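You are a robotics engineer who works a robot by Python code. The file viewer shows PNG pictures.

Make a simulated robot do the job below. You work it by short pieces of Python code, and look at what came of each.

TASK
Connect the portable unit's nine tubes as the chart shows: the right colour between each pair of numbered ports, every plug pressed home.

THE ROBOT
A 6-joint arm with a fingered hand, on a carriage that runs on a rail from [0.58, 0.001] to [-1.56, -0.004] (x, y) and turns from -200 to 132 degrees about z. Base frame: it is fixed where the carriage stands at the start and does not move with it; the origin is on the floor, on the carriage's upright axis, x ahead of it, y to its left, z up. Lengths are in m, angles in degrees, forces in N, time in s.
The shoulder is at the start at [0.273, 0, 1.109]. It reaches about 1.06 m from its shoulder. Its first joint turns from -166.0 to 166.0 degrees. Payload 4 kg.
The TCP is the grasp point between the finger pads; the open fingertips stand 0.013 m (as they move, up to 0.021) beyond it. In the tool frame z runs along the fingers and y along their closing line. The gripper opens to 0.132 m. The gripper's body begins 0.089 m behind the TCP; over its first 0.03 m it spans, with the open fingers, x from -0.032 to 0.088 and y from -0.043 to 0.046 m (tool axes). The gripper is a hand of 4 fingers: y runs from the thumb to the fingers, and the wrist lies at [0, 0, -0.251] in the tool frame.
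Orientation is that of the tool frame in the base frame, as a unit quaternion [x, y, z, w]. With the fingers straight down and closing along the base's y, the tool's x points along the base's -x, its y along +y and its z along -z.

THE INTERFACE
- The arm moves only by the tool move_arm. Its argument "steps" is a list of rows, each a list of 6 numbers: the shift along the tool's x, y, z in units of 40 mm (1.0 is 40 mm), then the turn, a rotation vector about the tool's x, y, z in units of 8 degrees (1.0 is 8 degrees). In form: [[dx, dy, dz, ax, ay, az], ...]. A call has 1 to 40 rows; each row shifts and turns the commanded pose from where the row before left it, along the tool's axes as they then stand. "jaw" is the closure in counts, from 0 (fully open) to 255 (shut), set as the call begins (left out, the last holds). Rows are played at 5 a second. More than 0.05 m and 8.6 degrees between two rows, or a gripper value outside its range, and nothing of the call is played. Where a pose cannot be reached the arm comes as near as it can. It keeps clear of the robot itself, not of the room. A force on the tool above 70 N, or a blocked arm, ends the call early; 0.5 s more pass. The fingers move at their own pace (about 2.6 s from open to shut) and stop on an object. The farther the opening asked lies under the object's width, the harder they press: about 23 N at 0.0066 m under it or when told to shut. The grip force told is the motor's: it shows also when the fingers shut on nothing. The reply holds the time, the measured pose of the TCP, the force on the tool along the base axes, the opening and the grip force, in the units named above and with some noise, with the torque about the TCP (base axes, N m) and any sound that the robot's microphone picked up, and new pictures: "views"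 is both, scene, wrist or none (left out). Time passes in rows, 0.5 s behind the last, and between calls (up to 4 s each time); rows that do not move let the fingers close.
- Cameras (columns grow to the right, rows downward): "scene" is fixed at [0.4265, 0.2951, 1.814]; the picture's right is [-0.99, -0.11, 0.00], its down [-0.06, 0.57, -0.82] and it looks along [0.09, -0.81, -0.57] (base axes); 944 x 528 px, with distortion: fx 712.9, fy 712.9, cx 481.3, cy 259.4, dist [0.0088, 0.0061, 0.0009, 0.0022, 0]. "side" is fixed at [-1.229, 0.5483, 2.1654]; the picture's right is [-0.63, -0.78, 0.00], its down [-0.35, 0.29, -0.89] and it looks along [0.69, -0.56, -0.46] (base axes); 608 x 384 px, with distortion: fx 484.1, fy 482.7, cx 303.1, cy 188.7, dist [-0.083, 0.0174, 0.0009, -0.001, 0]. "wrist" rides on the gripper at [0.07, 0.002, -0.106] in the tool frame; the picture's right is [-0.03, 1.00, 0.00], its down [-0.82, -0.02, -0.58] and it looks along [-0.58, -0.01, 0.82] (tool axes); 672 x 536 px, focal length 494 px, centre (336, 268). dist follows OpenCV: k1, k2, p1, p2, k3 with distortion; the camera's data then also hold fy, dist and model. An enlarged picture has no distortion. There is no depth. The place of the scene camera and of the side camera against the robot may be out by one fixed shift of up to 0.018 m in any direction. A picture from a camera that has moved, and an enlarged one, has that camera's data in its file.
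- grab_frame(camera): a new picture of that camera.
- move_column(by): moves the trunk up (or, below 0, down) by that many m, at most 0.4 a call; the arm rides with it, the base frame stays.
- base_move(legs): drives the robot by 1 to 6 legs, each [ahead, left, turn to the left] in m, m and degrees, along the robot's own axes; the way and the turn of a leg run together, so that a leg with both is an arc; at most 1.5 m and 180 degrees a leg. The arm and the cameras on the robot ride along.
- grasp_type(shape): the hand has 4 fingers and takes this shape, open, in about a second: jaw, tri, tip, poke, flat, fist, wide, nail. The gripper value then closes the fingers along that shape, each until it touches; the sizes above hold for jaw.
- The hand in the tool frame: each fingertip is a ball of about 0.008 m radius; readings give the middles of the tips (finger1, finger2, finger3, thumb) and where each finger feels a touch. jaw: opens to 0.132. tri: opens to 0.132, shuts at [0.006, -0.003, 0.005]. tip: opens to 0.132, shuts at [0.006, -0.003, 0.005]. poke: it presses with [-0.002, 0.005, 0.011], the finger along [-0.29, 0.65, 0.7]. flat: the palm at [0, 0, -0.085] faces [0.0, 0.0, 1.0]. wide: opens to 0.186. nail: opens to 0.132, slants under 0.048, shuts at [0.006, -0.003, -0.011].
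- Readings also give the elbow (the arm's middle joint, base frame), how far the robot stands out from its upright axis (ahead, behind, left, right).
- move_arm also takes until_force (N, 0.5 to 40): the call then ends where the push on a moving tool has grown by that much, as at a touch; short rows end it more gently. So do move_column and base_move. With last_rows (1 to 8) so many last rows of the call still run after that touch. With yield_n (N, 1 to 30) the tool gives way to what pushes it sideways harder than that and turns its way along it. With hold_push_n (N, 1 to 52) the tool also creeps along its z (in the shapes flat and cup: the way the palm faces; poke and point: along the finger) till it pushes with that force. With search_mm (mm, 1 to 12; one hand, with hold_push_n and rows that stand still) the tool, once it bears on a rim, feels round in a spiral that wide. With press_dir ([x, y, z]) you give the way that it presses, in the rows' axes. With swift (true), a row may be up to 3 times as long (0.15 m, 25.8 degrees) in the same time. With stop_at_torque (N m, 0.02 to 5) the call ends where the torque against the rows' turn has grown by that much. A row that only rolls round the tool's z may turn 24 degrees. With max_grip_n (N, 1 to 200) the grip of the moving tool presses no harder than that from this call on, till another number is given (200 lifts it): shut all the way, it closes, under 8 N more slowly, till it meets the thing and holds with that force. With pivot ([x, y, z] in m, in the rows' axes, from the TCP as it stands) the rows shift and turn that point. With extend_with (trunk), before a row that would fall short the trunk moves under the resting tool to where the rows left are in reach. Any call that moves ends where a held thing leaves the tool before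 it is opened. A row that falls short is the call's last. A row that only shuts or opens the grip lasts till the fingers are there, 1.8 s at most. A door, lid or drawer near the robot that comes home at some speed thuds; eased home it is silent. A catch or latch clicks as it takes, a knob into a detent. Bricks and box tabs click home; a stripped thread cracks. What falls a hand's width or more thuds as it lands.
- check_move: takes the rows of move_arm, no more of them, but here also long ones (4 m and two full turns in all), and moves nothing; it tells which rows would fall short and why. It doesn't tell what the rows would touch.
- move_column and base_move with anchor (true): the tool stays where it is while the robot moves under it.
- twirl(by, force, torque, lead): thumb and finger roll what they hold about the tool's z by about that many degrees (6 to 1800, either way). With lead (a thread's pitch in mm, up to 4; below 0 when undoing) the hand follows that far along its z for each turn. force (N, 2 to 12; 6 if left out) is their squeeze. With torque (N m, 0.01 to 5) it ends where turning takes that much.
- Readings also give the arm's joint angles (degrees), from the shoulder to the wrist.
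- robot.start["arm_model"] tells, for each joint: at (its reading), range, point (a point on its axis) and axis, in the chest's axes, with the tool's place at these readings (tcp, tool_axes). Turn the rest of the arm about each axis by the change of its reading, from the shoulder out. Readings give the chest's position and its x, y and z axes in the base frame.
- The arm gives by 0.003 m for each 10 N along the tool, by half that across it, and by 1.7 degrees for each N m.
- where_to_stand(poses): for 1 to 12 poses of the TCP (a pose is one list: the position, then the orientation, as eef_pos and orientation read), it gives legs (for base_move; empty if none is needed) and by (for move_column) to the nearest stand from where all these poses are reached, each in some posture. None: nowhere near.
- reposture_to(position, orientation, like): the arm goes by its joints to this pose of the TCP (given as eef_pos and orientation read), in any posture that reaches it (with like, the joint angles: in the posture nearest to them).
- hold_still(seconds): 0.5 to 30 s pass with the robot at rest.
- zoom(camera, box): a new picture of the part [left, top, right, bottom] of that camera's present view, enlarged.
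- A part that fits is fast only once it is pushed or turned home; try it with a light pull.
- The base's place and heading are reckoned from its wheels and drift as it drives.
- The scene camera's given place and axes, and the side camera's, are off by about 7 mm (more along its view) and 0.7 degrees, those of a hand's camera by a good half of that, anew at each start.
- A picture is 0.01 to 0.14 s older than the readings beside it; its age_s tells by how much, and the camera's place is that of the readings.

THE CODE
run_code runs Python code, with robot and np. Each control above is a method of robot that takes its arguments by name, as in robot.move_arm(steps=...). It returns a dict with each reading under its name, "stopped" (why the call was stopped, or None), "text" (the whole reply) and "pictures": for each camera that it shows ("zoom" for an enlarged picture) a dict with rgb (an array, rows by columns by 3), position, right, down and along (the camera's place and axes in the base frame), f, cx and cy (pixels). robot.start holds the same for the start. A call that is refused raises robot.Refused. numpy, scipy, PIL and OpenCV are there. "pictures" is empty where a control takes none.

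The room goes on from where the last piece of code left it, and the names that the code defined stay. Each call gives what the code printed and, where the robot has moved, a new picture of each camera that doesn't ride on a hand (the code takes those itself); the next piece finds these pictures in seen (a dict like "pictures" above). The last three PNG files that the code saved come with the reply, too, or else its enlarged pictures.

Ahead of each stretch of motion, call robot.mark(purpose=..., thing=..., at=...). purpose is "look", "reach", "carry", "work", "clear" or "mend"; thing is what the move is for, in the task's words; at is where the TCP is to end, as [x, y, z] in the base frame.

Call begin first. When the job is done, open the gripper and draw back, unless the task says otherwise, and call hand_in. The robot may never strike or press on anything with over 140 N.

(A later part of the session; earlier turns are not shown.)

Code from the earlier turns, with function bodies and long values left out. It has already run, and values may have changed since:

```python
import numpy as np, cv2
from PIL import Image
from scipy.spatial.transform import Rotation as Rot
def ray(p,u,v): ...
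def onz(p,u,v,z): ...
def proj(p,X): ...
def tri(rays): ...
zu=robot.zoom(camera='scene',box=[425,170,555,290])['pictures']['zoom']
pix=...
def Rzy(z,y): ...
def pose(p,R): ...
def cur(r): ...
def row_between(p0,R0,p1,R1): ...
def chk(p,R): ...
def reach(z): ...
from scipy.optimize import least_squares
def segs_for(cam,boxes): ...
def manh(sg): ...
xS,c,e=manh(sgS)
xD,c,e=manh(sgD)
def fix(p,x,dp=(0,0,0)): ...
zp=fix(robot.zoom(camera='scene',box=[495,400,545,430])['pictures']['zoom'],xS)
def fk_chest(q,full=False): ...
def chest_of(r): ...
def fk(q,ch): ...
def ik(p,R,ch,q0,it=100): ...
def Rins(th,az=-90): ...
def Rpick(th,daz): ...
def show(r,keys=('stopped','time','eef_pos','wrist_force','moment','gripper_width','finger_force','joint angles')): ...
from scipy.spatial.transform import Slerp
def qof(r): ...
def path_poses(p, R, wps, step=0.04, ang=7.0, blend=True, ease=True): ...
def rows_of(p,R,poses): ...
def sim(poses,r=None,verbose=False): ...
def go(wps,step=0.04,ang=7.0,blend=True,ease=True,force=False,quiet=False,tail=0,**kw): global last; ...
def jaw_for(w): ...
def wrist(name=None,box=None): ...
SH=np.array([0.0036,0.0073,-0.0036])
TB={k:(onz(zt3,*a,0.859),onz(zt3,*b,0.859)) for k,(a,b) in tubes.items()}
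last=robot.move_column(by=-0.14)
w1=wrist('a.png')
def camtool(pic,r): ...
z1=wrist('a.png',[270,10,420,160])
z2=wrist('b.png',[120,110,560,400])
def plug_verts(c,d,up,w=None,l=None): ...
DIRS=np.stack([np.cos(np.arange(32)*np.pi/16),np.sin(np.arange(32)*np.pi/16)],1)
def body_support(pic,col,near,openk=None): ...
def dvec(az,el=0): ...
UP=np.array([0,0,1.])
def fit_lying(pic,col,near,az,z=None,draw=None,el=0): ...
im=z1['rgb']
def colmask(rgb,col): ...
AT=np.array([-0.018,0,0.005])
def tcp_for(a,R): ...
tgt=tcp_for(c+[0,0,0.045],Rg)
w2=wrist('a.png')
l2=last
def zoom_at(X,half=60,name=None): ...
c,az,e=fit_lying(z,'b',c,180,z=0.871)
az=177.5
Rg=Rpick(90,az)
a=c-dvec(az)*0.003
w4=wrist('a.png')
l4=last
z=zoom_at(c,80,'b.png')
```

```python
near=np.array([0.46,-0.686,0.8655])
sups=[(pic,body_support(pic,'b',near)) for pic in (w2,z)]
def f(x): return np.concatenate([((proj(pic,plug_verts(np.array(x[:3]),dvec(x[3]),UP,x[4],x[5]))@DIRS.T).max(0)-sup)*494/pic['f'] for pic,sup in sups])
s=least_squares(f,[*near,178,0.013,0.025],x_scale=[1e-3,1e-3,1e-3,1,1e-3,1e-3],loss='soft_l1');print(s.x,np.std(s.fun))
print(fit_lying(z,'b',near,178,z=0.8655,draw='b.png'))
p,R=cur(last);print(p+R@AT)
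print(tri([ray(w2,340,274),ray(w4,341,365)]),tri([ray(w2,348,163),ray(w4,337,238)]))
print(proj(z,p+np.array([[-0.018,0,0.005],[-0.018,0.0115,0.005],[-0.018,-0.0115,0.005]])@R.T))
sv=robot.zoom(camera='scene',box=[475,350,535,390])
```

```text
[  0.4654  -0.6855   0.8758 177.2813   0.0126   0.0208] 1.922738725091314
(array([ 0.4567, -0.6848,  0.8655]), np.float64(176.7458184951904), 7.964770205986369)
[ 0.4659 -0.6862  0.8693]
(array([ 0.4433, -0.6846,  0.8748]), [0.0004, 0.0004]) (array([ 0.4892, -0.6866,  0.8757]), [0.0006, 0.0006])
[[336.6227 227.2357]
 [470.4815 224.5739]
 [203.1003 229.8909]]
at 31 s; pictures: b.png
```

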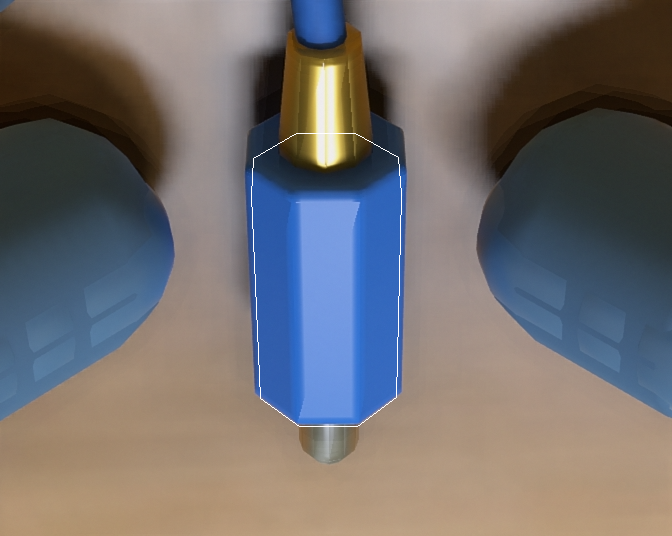

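```python
robot.mark(purpose='reach',thing='blue tube plug',at=list(last['eef_pos']))
last=robot.move_arm(steps=[[0]*6]*3,jaw=243);show(last);print(last['fingertips'])
zA=wrist('a.png',[215,130,465,400])
robot.mark(purpose='carry',thing='blue tube plug to port 18',at=[0.478,-1.27,0.96])
p,R=cur(last)
go([(p+[0.01,0,0.08],R)],step=0.025);print(last['fingertips'])
zB=wrist('b.png',[215,130,465,400]);l5=last
sv=robot.zoom(camera='side',box=[245,185,305,235])['pictures']['zoom'];Image.fromarray(sv['rgb']).save('c.png')
```

```text
stopped: stopped in row 3: the held thing left the tool; the commanded pose is now the measured one | time: 33.2 | eef_pos: [0.4846, -0.6868, 0.8752] | wrist_force: [0.0, -1.0, 2.2] | moment: [0.01, 0.06, -0.01] | gripper_width: 0.006 | finger_force: 0.0 | joint angles: [16.3, 9.4, 0.0, 129.5, 0.0, 41.2, -12.1]
    ['mean force: [0.03, 0.09, 0.21]', 'touch: [-, [-0.0181, 0.0092, 0.0101], [-0.0177, -0.007, 0.0074], -]', "joints allow a turn about the tool's z of: [180.0, -160.0]", 'stopped in row 3: the held thing left the tool; the commanded pose is now the measured one']
[[0.018, 0.0108, 0.0055], [-0.018, 0.0128, 0.0057], [-0.0183, -0.0124, 0.0055], [0.0177, -0.0112, 0.0051]]
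stopped: None | time: 34.7 | eef_pos: [0.4938, -0.6868, 0.9554] | wrist_force: [-0.1, 0.9, 0.5] | moment: [0.02, -0.02, 0.01] | gripper_width: 0.007 | finger_force: 0.0 | joint angles: [15.0, 2.1, 0.0, 123.7, 0.0, 54.3, -10.8]
    ['touch: [-, [-0.0185, 0.0065, 0.0059], [-0.0189, -0.0069, 0.0057], -]', "joints allow a turn about the tool's z of: [180.0, -160.0]"]
[[0.018, 0.0108, 0.0055], [-0.0183, 0.0121, 0.006], [-0.0176, -0.0126, 0.0049], [0.0177, -0.0112, 0.0051]]
at 35 s; pictures: scene, side, a.png, b.png, c.png
```

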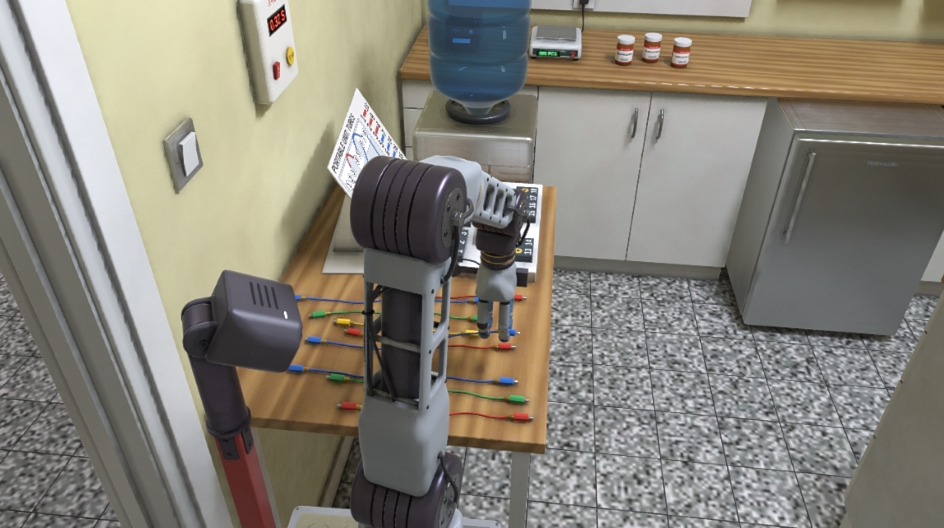

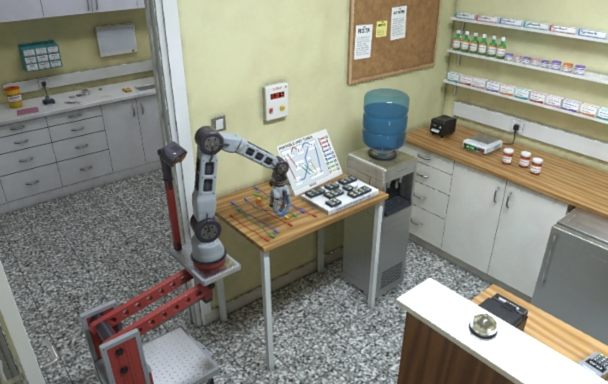

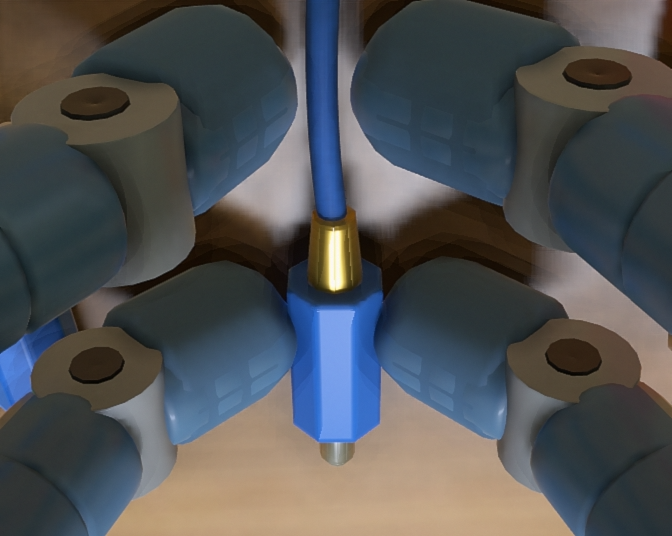

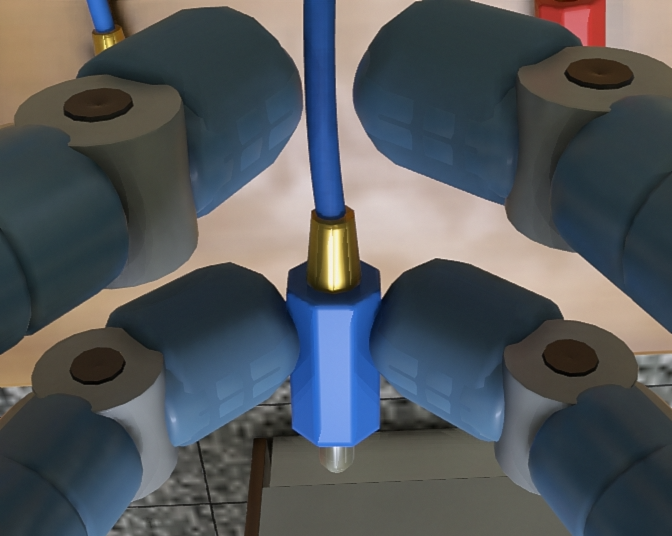

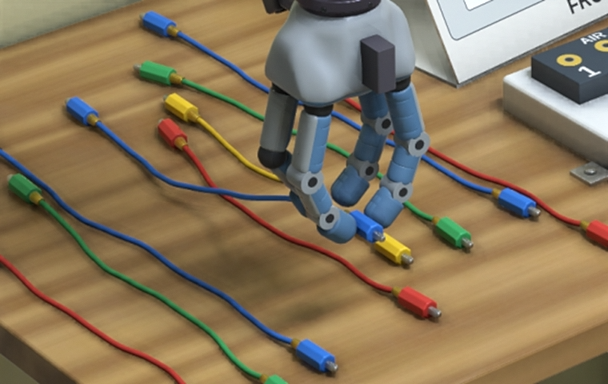

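```python
def rotw(axis,deg,R): return Rot.from_rotvec(np.array(axis,float)*np.radians(deg)).as_matrix()@R
p,R=cur(last)
Rend=Rins(70,-96)
R1=rotw([1,0,0],-35,Rpick(90,170))
R2=Slerp([0,1],Rot.from_matrix([R1,Rend]))(0.4).as_matrix()
wps=[([0.56,-0.70,1.15],Slerp([0,1],Rot.from_matrix([R,R1]))(0.5).as_matrix()),([0.55,-0.76,1.28],R1),([0.50,-0.90,1.30],R2)]
Q,bad=sim(path_poses(p,R,wps,0.03,5),verbose=False);print(bad,Q[::4].round(0))
go(wps,step=0.03,ang=5,tail=3)
w6=wrist('a.png');l6=last
sv=robot.zoom(camera='side',box=[230,120,380,240])['pictures']['zoom'];Image.fromarray(sv['rgb']).save('c.png')
```

```text
[] [[ 15.   0. 123.   1.  55. -10.]
 [ 10. -10. 117.   2.  62.  -5.]
 [  7. -15. 107.   3.  66.   2.]
 [  8. -13.  96.   5.  62.   4.]
 [ 14.  -6.  91.  14.  54.  12.]
 [ 16.  -1.  87.  20.  48.  20.]]
stopped: None | time: 39.9 | eef_pos: [0.5008, -0.9013, 1.2986] | wrist_force: [0.9, 0.4, -0.6] | moment: [0.01, -0.01, -0.01] | gripper_width: 0.0063 | finger_force: 0.3 | joint angles: [15.7, -0.4, 0.0, 86.6, 19.9, 47.6, 19.9]
    ['mean force: [-0.13, 0.04, -0.32]', 'touch: [-, [-0.0189, 0.0071, 0.0066], [-0.019, -0.0063, 0.0074], -]', "joints allow a turn about the tool's z of: [150.0, -190.0]"]
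at 41 s; pictures: scene, side, a.png, c.png
```

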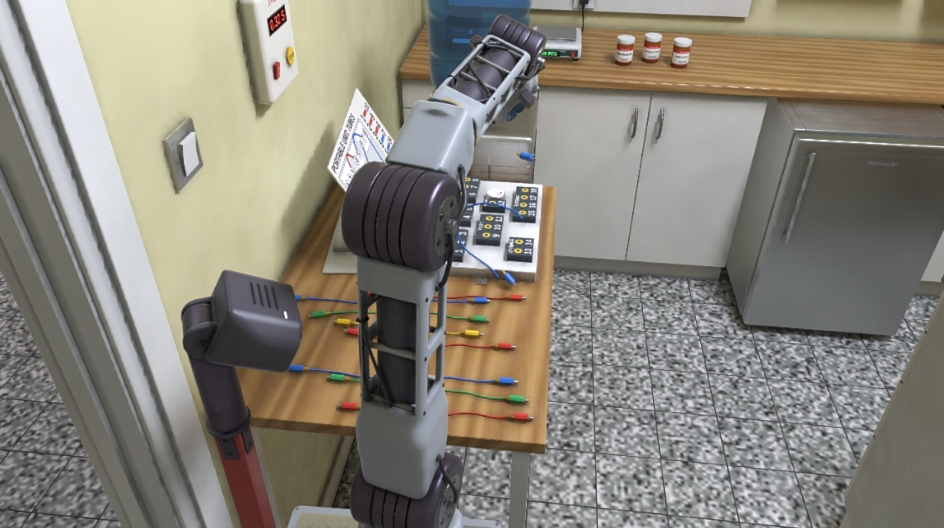

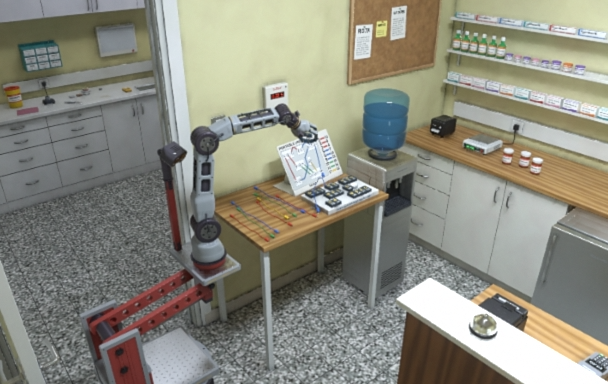

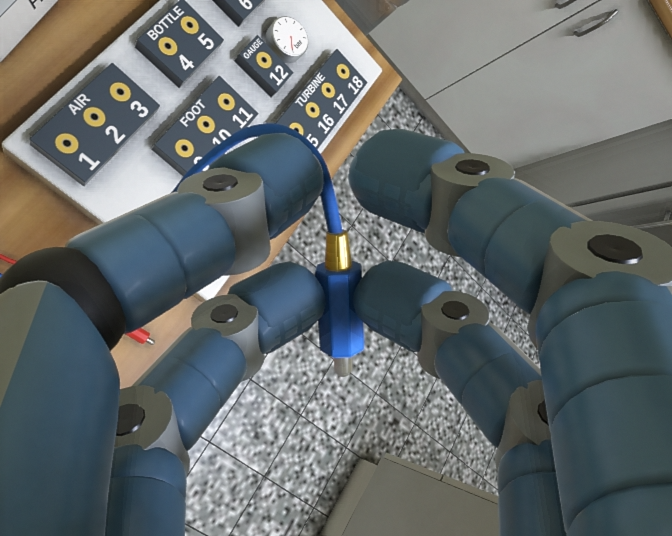

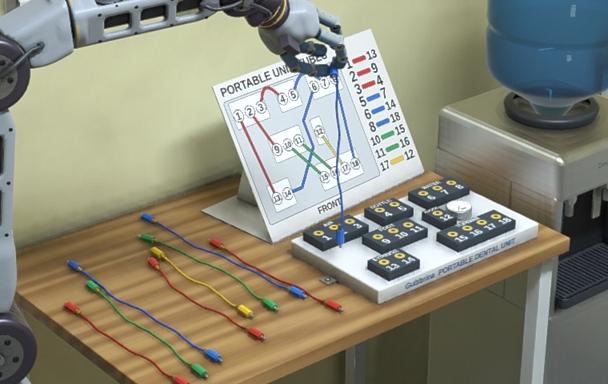

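```python
s1=robot.zoom(camera='scene',box=[420,60,600,320])['pictures']['zoom'];Image.fromarray(s1['rgb']).save('a.png')
zC=wrist('b.png',[215,130,465,400])
sv=robot.zoom(camera='side',box=[292,118,328,148])['pictures']['zoom'];Image.fromarray(sv['rgb']).save('c.png')
```

```text
at 42 s; pictures: a.png, b.png, c.png
```

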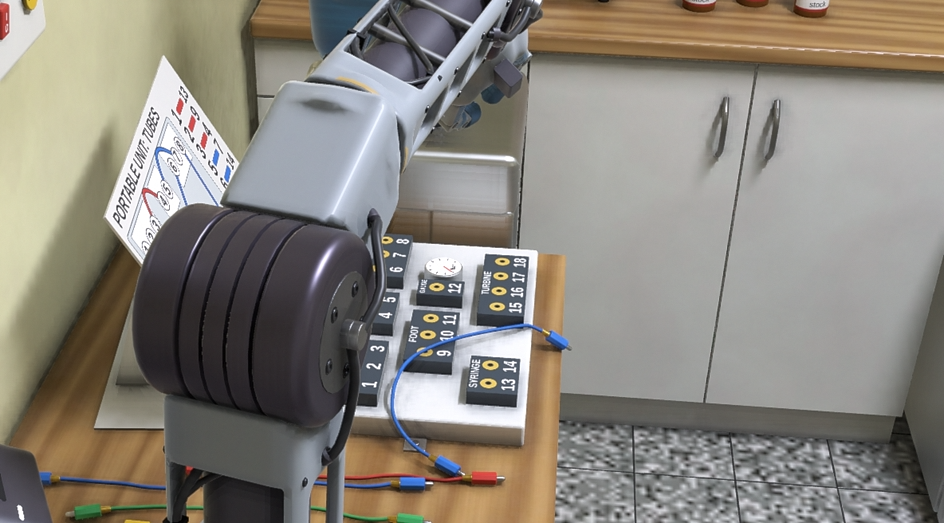

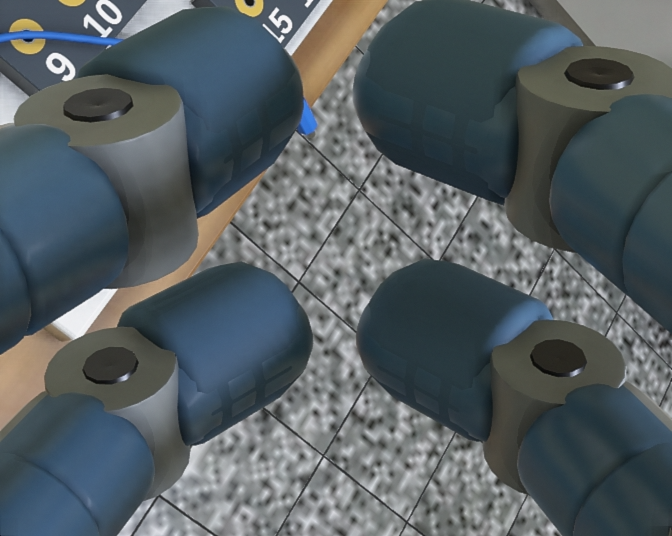

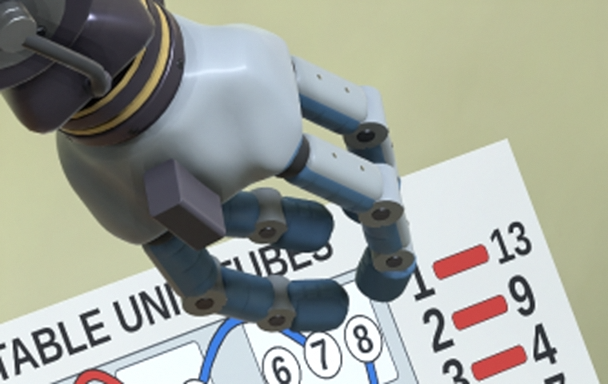

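```python
s1=robot.zoom(camera='scene',box=[455,195,585,315])['pictures']['zoom'];Image.fromarray(s1['rgb']).save('a.png')
w7=wrist('b.png')
sv=robot.zoom(camera='side',box=[295,178,375,232])['pictures']['zoom'];Image.fromarray(sv['rgb']).save('c.png')
```

```text
at 42 s; pictures: a.png, b.png, c.png
```

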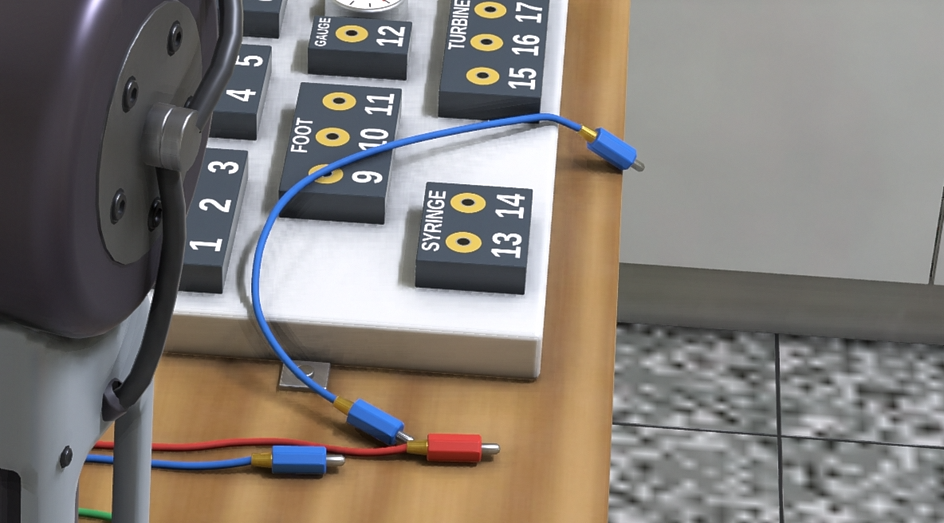

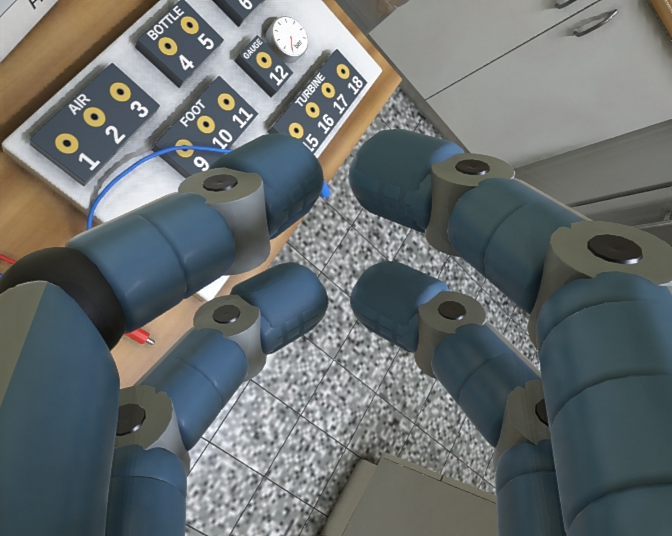

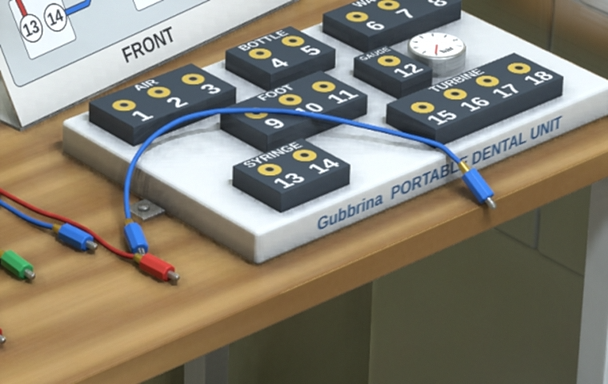

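```python
s1f=fix(s1,xS,SH);svf=fix(sv,xD,SH)
pts={'P1 pin':((413,441),(143,257)),'P1 ferrule':((334,401),(130,217)),'P2 pin':((644,169),(494,208)),'P2 ferrule':((581,129),(463,163)),'r1 pin':((499,450),(178,280)),'r1 fer':((408,448),(134,257)),'b1 pin':((345,461),(98,247)),'13':((463,242),(272,163)),'9':((325,174),(265,111)),'15':((482,76),(422,107))}
for k,(a,b) in pts.items(): print(k,tri([ray(s1f,*a),ray(svf,*b)]))
def rings(pic,minarea=40):
    f=cv2.GaussianBlur(pic['rgb'],(0,0),0.6).astype(float)+1;r,g,b=f[...,0],f[...,1],f[...,2]
    m=((r>90)&(g>0.72*r)&(g<0.97*r)&(b<0.68*g)).astype(np.uint8)
    cs,h=cv2.findContours(m,cv2.RETR_CCOMP,cv2.CHAIN_APPROX_NONE);out=[]
    for c,hh in zip(cs,h[0]):
        if hh[3]>=0 or hh[2]<0 or len(c)<15 or cv2.contourArea(c)<minarea: continue
        (u,v),(a,b),t=cv2.fitEllipse(c)
        if abs(cv2.contourArea(c)/(np.pi*a*b/4)-1)>0.04 or b>4*a: continue
        out.append((u,v,a,b))
    return out
PORT={1:(0.633,-0.998),2:(0.633,-1.034),3:(0.633,-1.070),4:(0.633,-1.143),5:(0.633,-1.179),6:(0.633,-1.251),7:(0.633,-1.287),8:(0.633,-1.323),9:(0.556,-1.070),10:(0.556,-1.105),11:(0.556,-1.141),12:(0.556,-1.214),13:(0.479,-1.015),14:(0.479,-1.051),15:(0.479,-1.178),16:(0.479,-1.213),17:(0.479,-1.250),18:(0.479,-1.287)}
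zz=wrist('a.png',[0,0,400,220])
for u,v,a,b in rings(zz):
    X=onz(zz,u,v,0.905);k=min(PORT,key=lambda k:np.linalg.norm(X[:2]-PORT[k]));print(k,round(u,1),round(v,1),round(b,1),X,tri([ray(zz,u,v),ray(fix(zu,xS,SH),*pix[k])]))
```

```text
P1 pin (array([ 0.4945, -0.9014,  0.857 ]), [0.0008, 0.0008])
P1 ferrule (array([ 0.5359, -0.9221,  0.8645]), [0.0027, 0.0027])
P2 pin (array([ 0.3852, -1.1679,  0.8523]), [0.001, 0.001])
P2 ferrule (array([ 0.422 , -1.1687,  0.8761]), [0.0014, 0.0014])
r1 pin (array([ 0.4519, -0.8999,  0.8567]), [0.0009, 0.0009])
r1 fer (array([ 0.4964, -0.894 ,  0.8586]), [0.0011, 0.0011])
b1 pin (array([ 0.5264, -0.8829,  0.8573]), [0.0018, 0.0018])
13 (array([ 0.4791, -1.0164,  0.9021]), [0.0037, 0.0037])
9 (array([ 0.5569, -1.0795,  0.8955]), [0.003, 0.003])
15 (array([ 0.479 , -1.1781,  0.9001]), [0.001, 0.001])
1 111.7 240.6 38.2 [ 0.6268 -0.9851  0.905 ] (array([ 0.6286, -0.9845,  0.9071]), [0.0021, 0.0021])
15 497.1 218.9 25.8 [ 0.4722 -1.1685  0.905 ] (array([ 0.4756, -1.1652,  0.9086]), [0.0029, 0.0029])
10 345.5 208.7 29.9 [ 0.5495 -1.0952  0.905 ] (array([ 0.552 , -1.094 ,  0.9066]), [0.0026, 0.0026])
2 158.1 196.0 36.4 [ 0.6267 -1.0218  0.905 ] (array([ 0.6286, -1.0211,  0.9072]), [0.0022, 0.0022])
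16 524.6 184.2 25.5 [ 0.4721 -1.2053  0.905 ] (array([ 0.4755, -1.2021,  0.9079]), [0.003, 0.003])
11 379.8 170.7 29.3 [ 0.5494 -1.1319  0.905 ] (array([ 0.5519, -1.1307,  0.9066]), [0.0025, 0.0025])
17 550.9 151.2 25.0 [ 0.472  -1.2421  0.905 ] (array([ 0.4756, -1.2387,  0.9074]), [0.0033, 0.0033])
3 201.6 154.0 35.1 [ 0.6268 -1.0585  0.905 ] (array([ 0.6289, -1.0577,  0.9068]), [0.0024, 0.0024])
18 575.8 119.6 24.8 [ 0.4721 -1.2788  0.905 ] (array([ 0.4755, -1.2748,  0.9079]), [0.0032, 0.0032])
12 443.0 100.5 27.7 [ 0.5494 -1.2052  0.905 ] (array([ 0.552 , -1.2038,  0.9063]), [0.0027, 0.0027])
4 281.3 77.2 32.9 [ 0.6268 -1.1317  0.905 ] (array([ 0.6289, -1.1316,  0.9053]), [0.0021, 0.0021])
5 318.1 41.7 32.0 [ 0.6268 -1.1684  0.905 ] (array([ 0.6292, -1.1688,  0.9045]), [0.0023, 0.0023])
at 42 s; pictures: a.png
```

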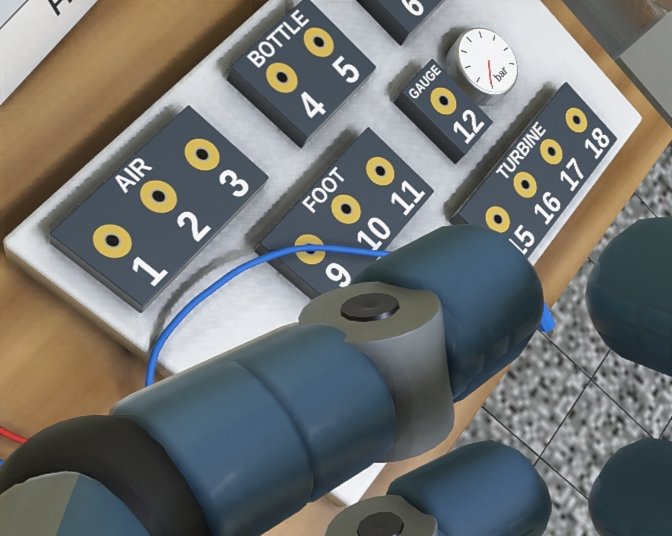

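```python
c=np.array([0.511,-0.904,0.8665]);Rg=Rpick(90,153)
robot.mark(purpose='mend',thing='fallen blue tube',at=tcp_for(c,Rg).tolist())
last=robot.grasp_type(shape='nail');print(last['fingertips'])
tgt=tcp_for(c+[0,0,0.05],Rg)
go([(tgt+[0,0,0.06],Rg),(tgt,Rg)],jaw=jaw_for(0.028),tail=1);print(last['fingertips'])
w8=wrist('a.png');l8=last
sv=robot.zoom(camera='side',box=[285,178,335,222])['pictures']['zoom'];Image.fromarray(sv['rgb']).save('c.png')
s1=robot.zoom(camera='scene',box=[465,235,545,315])['pictures']['zoom'];Image.fromarray(s1['rgb']).save('b.png')
```

```text
[[0.0182, 0.0723, 0.0059], [-0.0177, 0.0719, 0.0063], [-0.0186, -0.0714, 0.0065], [0.0193, -0.0727, 0.0059]]
stopped: None | time: 45.4 | eef_pos: [0.528, -0.9117, 0.9202] | wrist_force: [0.7, 0.8, 0.4] | moment: [0.0, 0.04, 0.01] | gripper_width: 0.0285 | finger_force: 0.0 | joint angles: [6.8, 30.9, 0.0, 87.4, -0.2, 61.9, 22.4]
    ["joints allow a turn about the tool's z of: [150.0, -190.0]"]
[[0.0182, 0.0215, -0.0115], [-0.018, 0.0216, -0.0106], [-0.0178, -0.0225, -0.0093], [0.0189, -0.0214, -0.0109]]
at 45 s; pictures: scene, side, a.png, c.png, b.png
```

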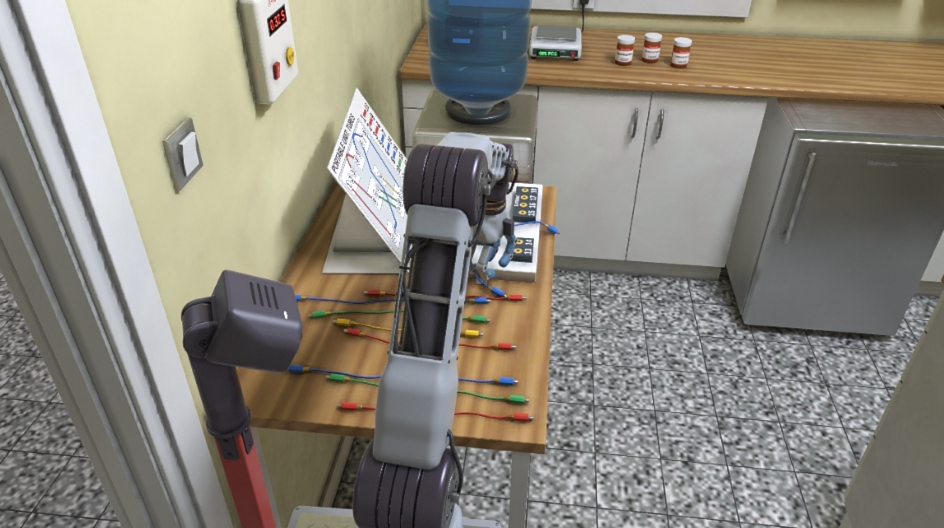

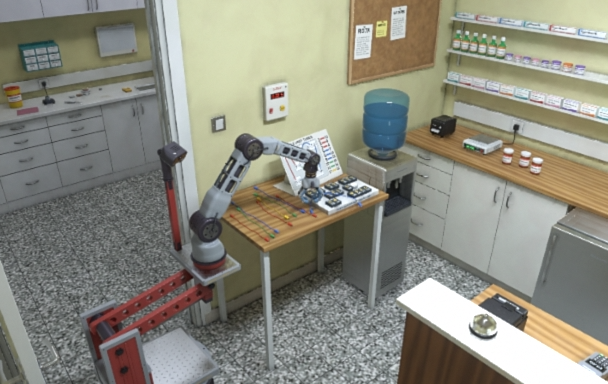

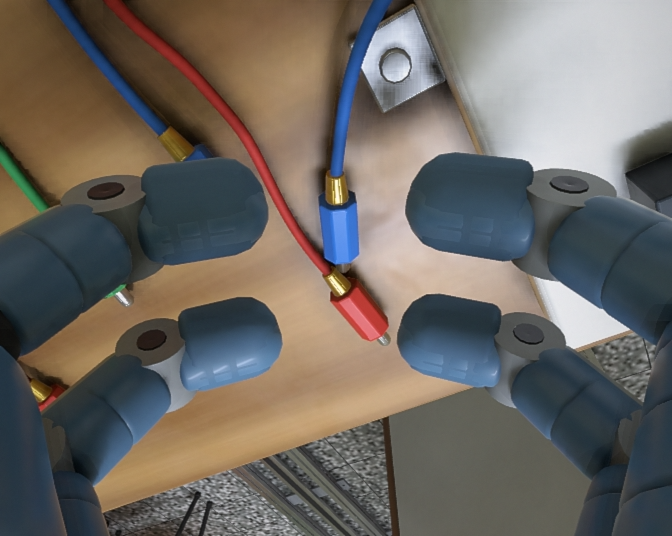

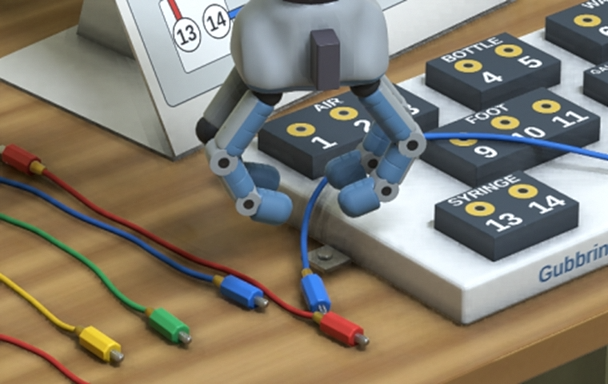

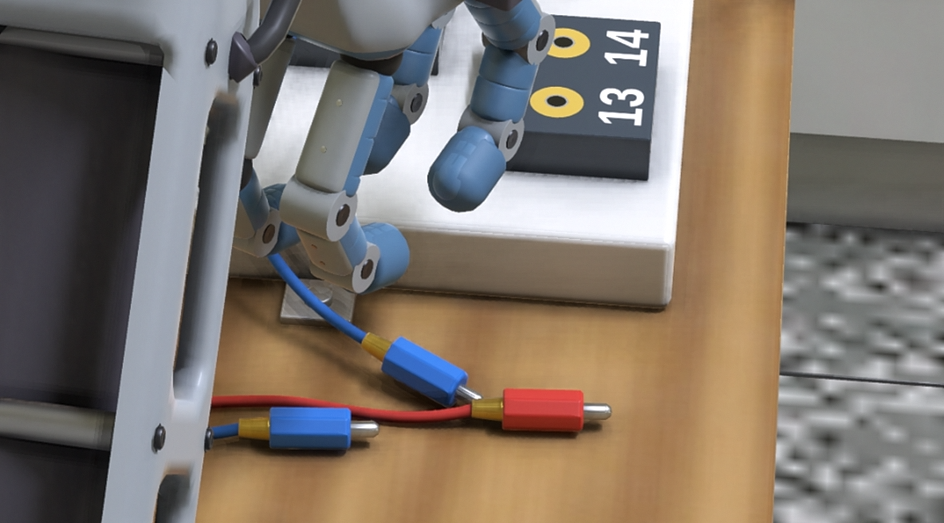

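```python
p,R=cur(last)
go([(p+[0,0,0.022],R)],quiet=True)
last=robot.grasp_type(shape='jaw')
go([(p+[0,0,0.018],R),(p+[0,0,0.014],R),(p+[0,0,0.0],R)],step=0.002,ease=False,jaw=jaw_for(0.024));print(last['fingertips'])
w9=wrist('a.png');l9=last
sv=robot.zoom(camera='side',box=[285,178,335,222])['pictures']['zoom'];Image.fromarray(sv['rgb']).save('c.png')
z=zoom_at(c,70,'b.png')
```

```text
stopped: None | time: 49.7 | eef_pos: [0.527, -0.9115, 0.9199] | wrist_force: [0.3, 0.1, -0.5] | moment: [-0.01, -0.04, -0.03] | gripper_width: 0.0231 | finger_force: 0.1 | joint angles: [6.8, 30.9, 0.0, 87.6, -0.2, 61.7, 22.4]
    ["joints allow a turn about the tool's z of: [150.0, -190.0]"]
[[0.0179, 0.0187, 0.006], [-0.0181, 0.0191, 0.0055], [-0.0176, -0.0193, 0.0052], [0.0184, -0.02, 0.0051]]
at 50 s; pictures: scene, side, a.png, c.png, b.png
```

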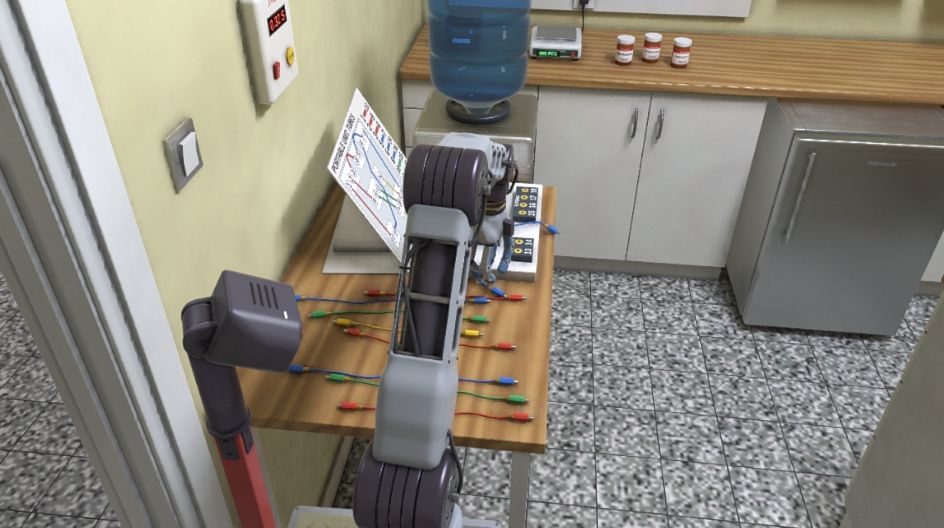

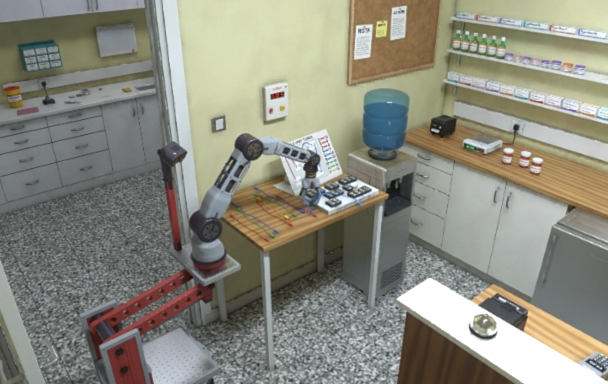

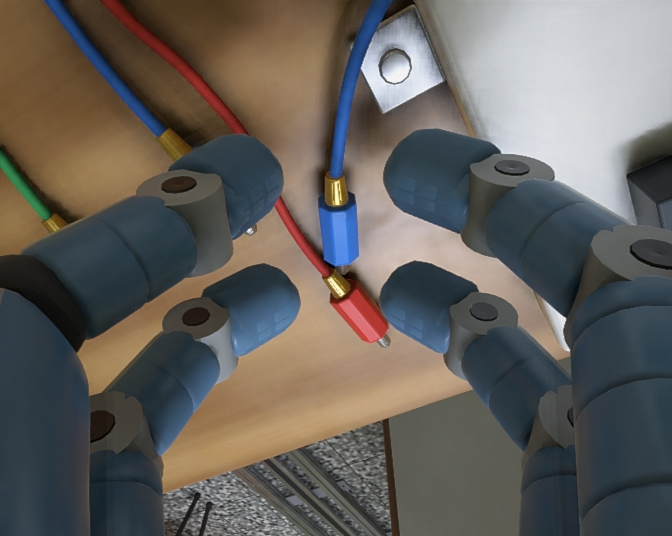

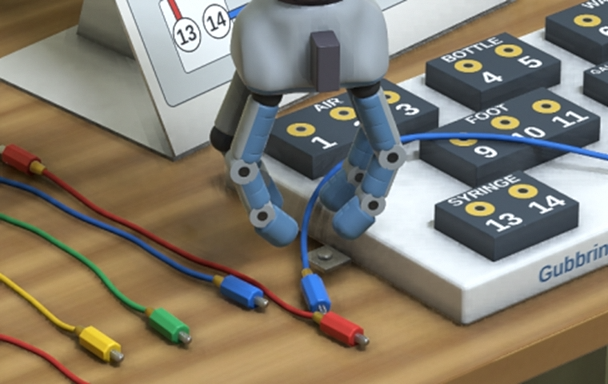

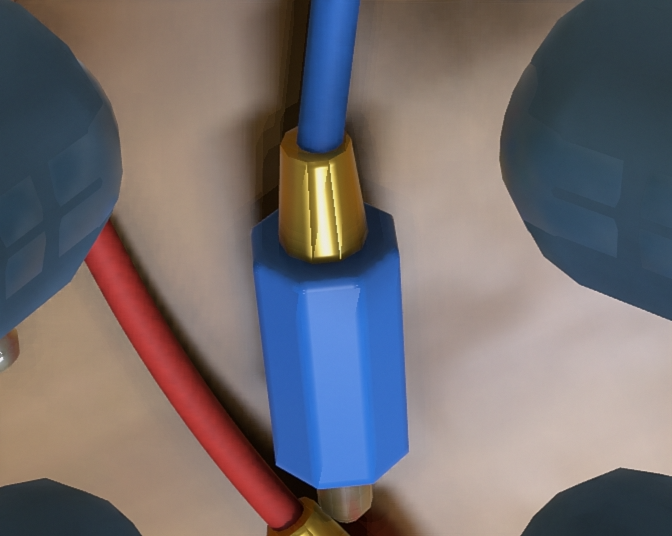

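```python
a=cv2.resize(w6['rgb'][190:400,260:420],None,fx=4,fy=4,interpolation=cv2.INTER_CUBIC)
a=np.clip((a/255.)**0.7*255,0,255).astype(np.uint8)
b=cv2.resize(w4['rgb'][190:400,260:420],None,fx=4,fy=4,interpolation=cv2.INTER_CUBIC)
Image.fromarray(np.concatenate([a,b],1)).save('a.png')
print(l6['text'])
```

```text
time: 39.9
eef_pos: [0.5008, -0.9013, 1.2986]
orientation: [0.85, -0.318, 0.184, 0.378]
wrist_force: [0.9, 0.4, -0.6]
mean force: [-0.13, 0.04, -0.32]
moment: [0.01, -0.01, -0.01]
gripper_width: 0.0063
finger_force: 0.3
shape: tip
fingertips: [[0.018, 0.0108, 0.0055], [-0.0183, 0.0121, 0.006], [-0.0181, -0.0119, 0.006], [0.0177, -0.0112, 0.0051]]
touch: [-, [-0.0189, 0.0071, 0.0066], [-0.019, -0.0063, 0.0074], -]
joint angles: [15.7, -0.4, 0.0, 86.6, 19.9, 47.6, 19.9]
elbow: [0.574, -0.3509, 1.3956]
joints allow a turn about the tool's z of: [150.0, -190.0]
trunk travel left (down, up): [-0.286, 0.342]
robot x, y, heading: [0.5716, 0.0004, -88.3]
stands out: [0.929, 0.3, 0.24, 2.366]
chest position: [0.5815, -0.3138, 0.9717]
chest axes: [[0.0295, -0.9996, 0.0], [0.9996, 0.0295, 0.0], [0.0, 0.0, 1.0]]
at 50 s; pictures: a.png
```

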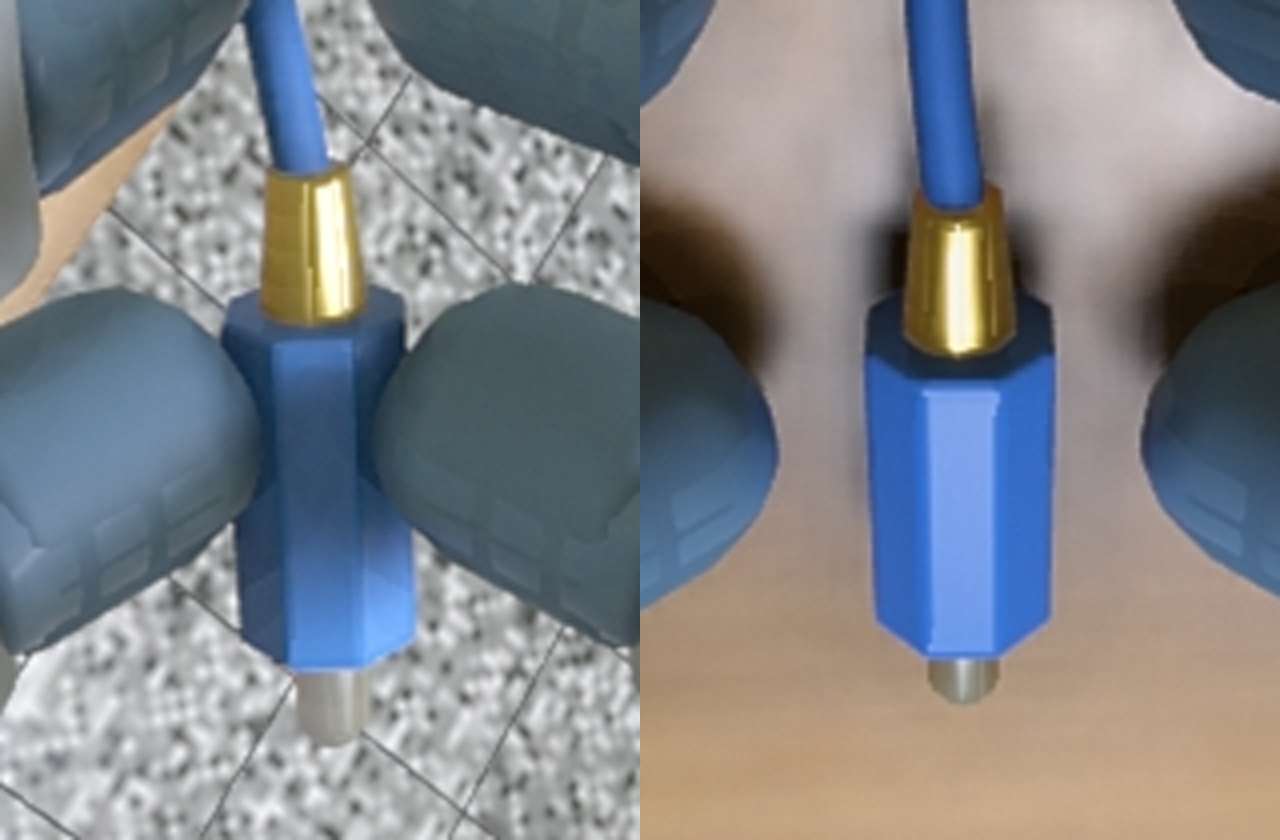

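```python
c,az,e=fit_lying(z,'b',[0.511,-0.904,0.871],153,z=0.872,draw='b.png');print(c,az,e)
print('wall top edge',onz(w9,445,75,0.897),onz(w9,483,160,0.897),'wall foot',onz(w9,448,88,0.865))
Rt=Rpick(135,153)
aland=np.array([c[0],c[1],0.868])-dvec(153)*0.018
go([(tcp_for(aland+[0,0,0.028],Rt),Rt)],step=0.02,ang=6,jaw=jaw_for(0.018),tail=1);print(last['fingertips'])
w10=wrist('a.png');l10=last
s1=robot.zoom(camera='side',box=[290,185,340,225])['pictures']['zoom'];Image.fromarray(s1['rgb']).save('c.png')
```

```text
[ 0.5049 -0.9003  0.872 ] 155.9371665816481 12.057979238264362
wall top edge [ 0.5464 -0.9531  0.897 ] [ 0.5201 -0.9539  0.897 ] wall foot [ 0.532  -0.9544  0.865 ]
stopped: None | time: 51.7 | eef_pos: [0.5296, -0.9143, 0.9122] | wrist_force: [-0.4, -0.1, 0.8] | moment: [0.0, 0.0, 0.01] | gripper_width: 0.0175 | finger_force: 0.1 | joint angles: [23.8, 31.4, 0.0, 101.0, 56.0, 58.5, -30.8]
    ["joints allow a turn about the tool's z of: [200.0, -140.0]"]
[[0.018, 0.0175, 0.0058], [-0.018, 0.0163, 0.0052], [-0.0173, -0.0168, 0.0062], [0.0175, -0.0165, 0.0044]]
at 52 s; pictures: scene, side, b.png, a.png, c.png
```

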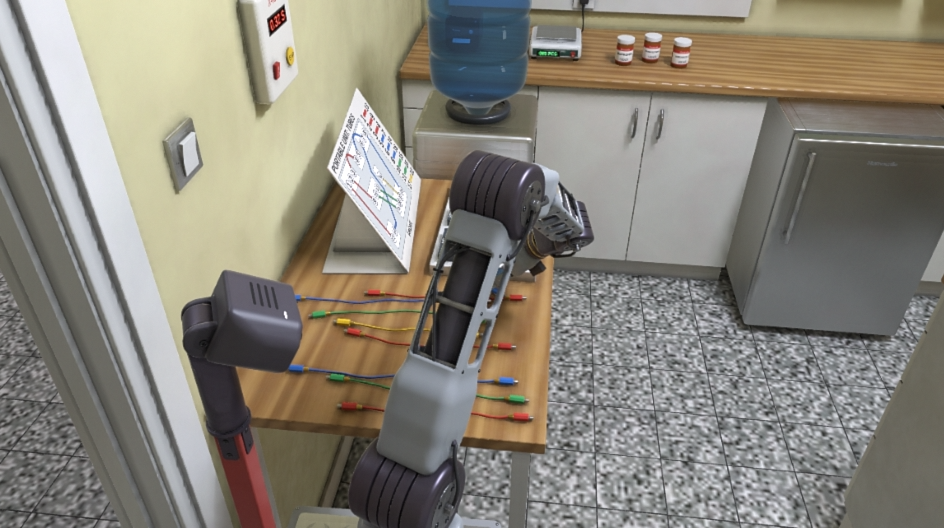

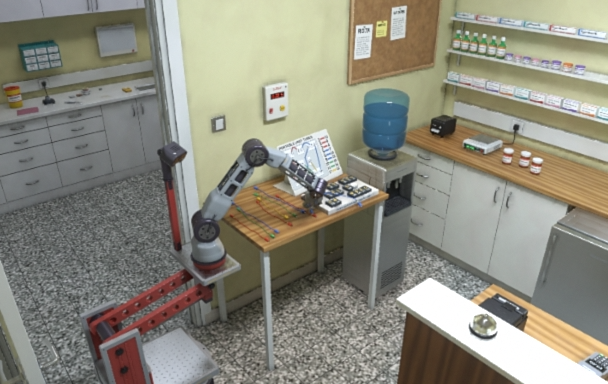

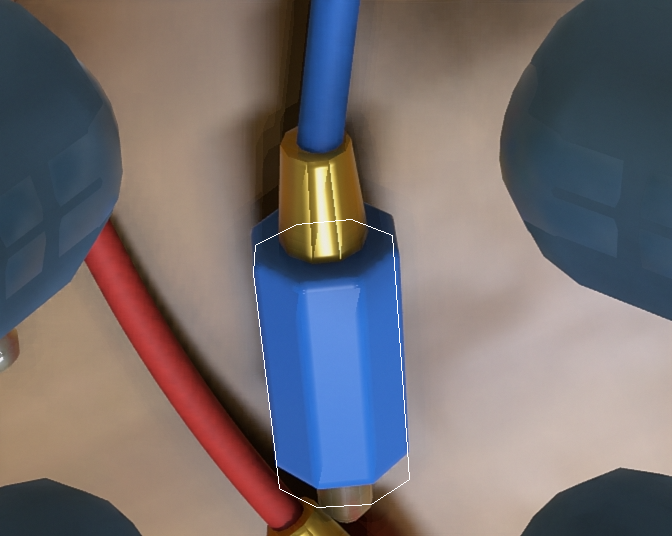

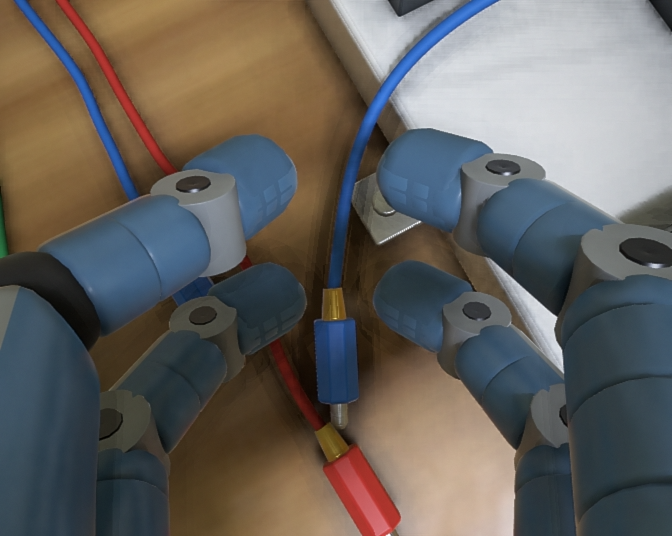

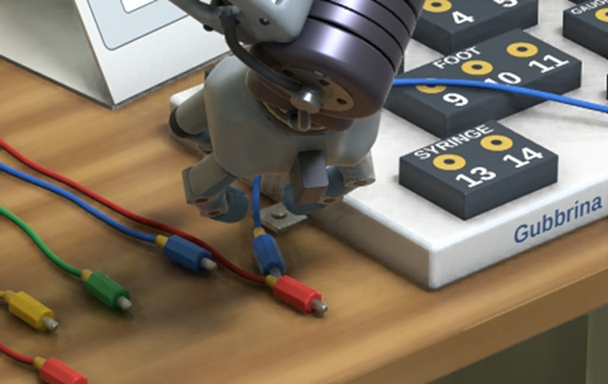

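```python
F={'bc1':[(w9,l9,383,112),(w10,l10,378,244),(w1,None,487,100)],
'bc2':[(w9,l9,446,81),(w10,l10,421,221),(w1,None,540,100)],
'screw':[(w9,l9,395,66),(w1,None,519,74)],
'P1f':[(w9,l9,337,175),(w10,l10,333.5,289)],
'r1f':[(w9,l9,330,272),(w10,l10,322,427)],
'b1f':[(w9,l9,163,133),(w1,None,330,37)],
'g1f':[(w9,l9,48,219),(w1,None,181,51)],
'b2f':[(w2,l2,348,165),(w4,l4,337,240)],
'ypin':[(w1,None,89,135),(w2,l2,620,33)]}
for k,v in F.items(): print(k,tri([ray(a,u,vv) for a,b,u,vv in v]))
ims=[]
for k in ('bc1','bc2','P1f','r1f'):
    row=[]
    for a,b,u,v in F[k][:2]:
        t=cv2.resize(a['rgb'][int(v)-20:int(v)+21,int(u)-20:int(u)+21],None,fx=6,fy=6,interpolation=cv2.INTER_CUBIC);cv2.circle(t,(123,123),3,(0,255,0),1);row.append(t)
    ims.append(np.concatenate(row,0))
Image.fromarray(np.concatenate(ims,1)).save('a.png')
for w_,l_ in((w2,l2),(w4,l4),(w9,l9),(w10,l10),(w6,l6)): print(camtool(w_,l_)[0])
```

```text
bc1 (array([ 0.5351, -0.9332,  0.8628]), [0.0008, 0.0005, 0.0012])
bc2 (array([ 0.535 , -0.9538,  0.8636]), [0.0015, 0.0034, 0.0026])
screw (array([ 0.5478, -0.943 ,  0.8672]), [0.0012, 0.0012])
P1f (array([ 0.5265, -0.9108,  0.8741]), [0.0003, 0.0003])
r1f (array([ 0.4889, -0.8866,  0.8676]), [0.0006, 0.0006])
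b1f (array([ 0.5656, -0.8682,  0.8701]), [0.0007, 0.0007])
g1f (array([ 0.5614, -0.811 ,  0.8703]), [0.0013, 0.0013])
b2f (array([ 0.4884, -0.6865,  0.8753]), [0.0006, 0.0006])
ypin (array([ 0.5289, -0.7647,  0.8727]), [0.0008, 0.0008])
[ 0.0723  0.0008 -0.1075]
[ 0.0709  0.0003 -0.1065]
[ 0.0691  0.0016 -0.1065]
[ 0.0696  0.0016 -0.1053]
[ 0.07    0.001  -0.1077]
at 52 s; pictures: a.png
```

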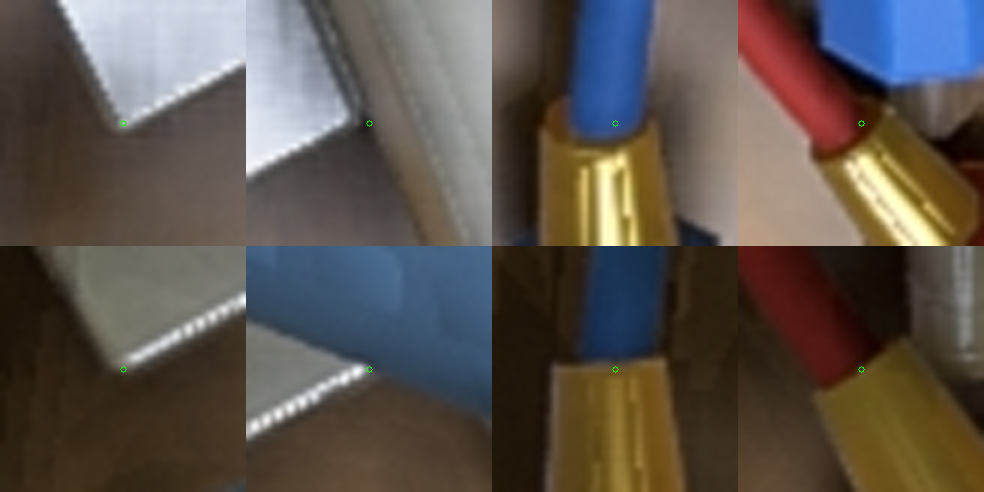

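```python
def Apos(r=None):
    p,R=cur(r or last); return p+R@AT
print(Apos(),onz(w10,336,360,0.869))
c=np.array([0.5062,-0.9010,0.869]);d=dvec(154)
Rt=Rpick(135,154)
al=c-d*0.019
go([(tcp_for([al[0],al[1],0.880],Rt),Rt)],step=0.01,quiet=True)
go([(tcp_for([al[0],al[1],0.862],Rt),Rt)],step=0.003,ease=False,until_force=3);print(Apos(),last['fingertips'])
w11=wrist('a.png')
```

```text
[ 0.5215 -0.9102  0.8959] [ 0.506  -0.9003  0.869 ]
stopped: stopped in row 6: the force on the tool changed by as much as was asked; the commanded pose now lies on the row's line, as far along as the tool got | time: 54.1 | eef_pos: [0.5309, -0.9136, 0.8865] | wrist_force: [-0.1, 0.2, 1.3] | moment: [0.05, 0.01, 0.0] | gripper_width: 0.0175 | finger_force: 0.1 | joint angles: [23.6, 33.7, 0.0, 101.1, 56.4, 57.8, -33.0]
    ['touch: [-, -, [-0.0232, -0.0345, -0.0028], -]', "joints allow a turn about the tool's z of: [200.0, -140.0]", "stopped in row 6: the force on the tool changed by as much as was asked; the commanded pose now lies on the row's line, as far along as the tool got"]
[ 0.5226 -0.9095  0.8703] [[0.018, 0.0175, 0.0058], [-0.018, 0.0163, 0.0052], [-0.0179, -0.0169, 0.005], [0.0175, -0.0165, 0.0044]]
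at 54 s; pictures: scene, side, a.png
```

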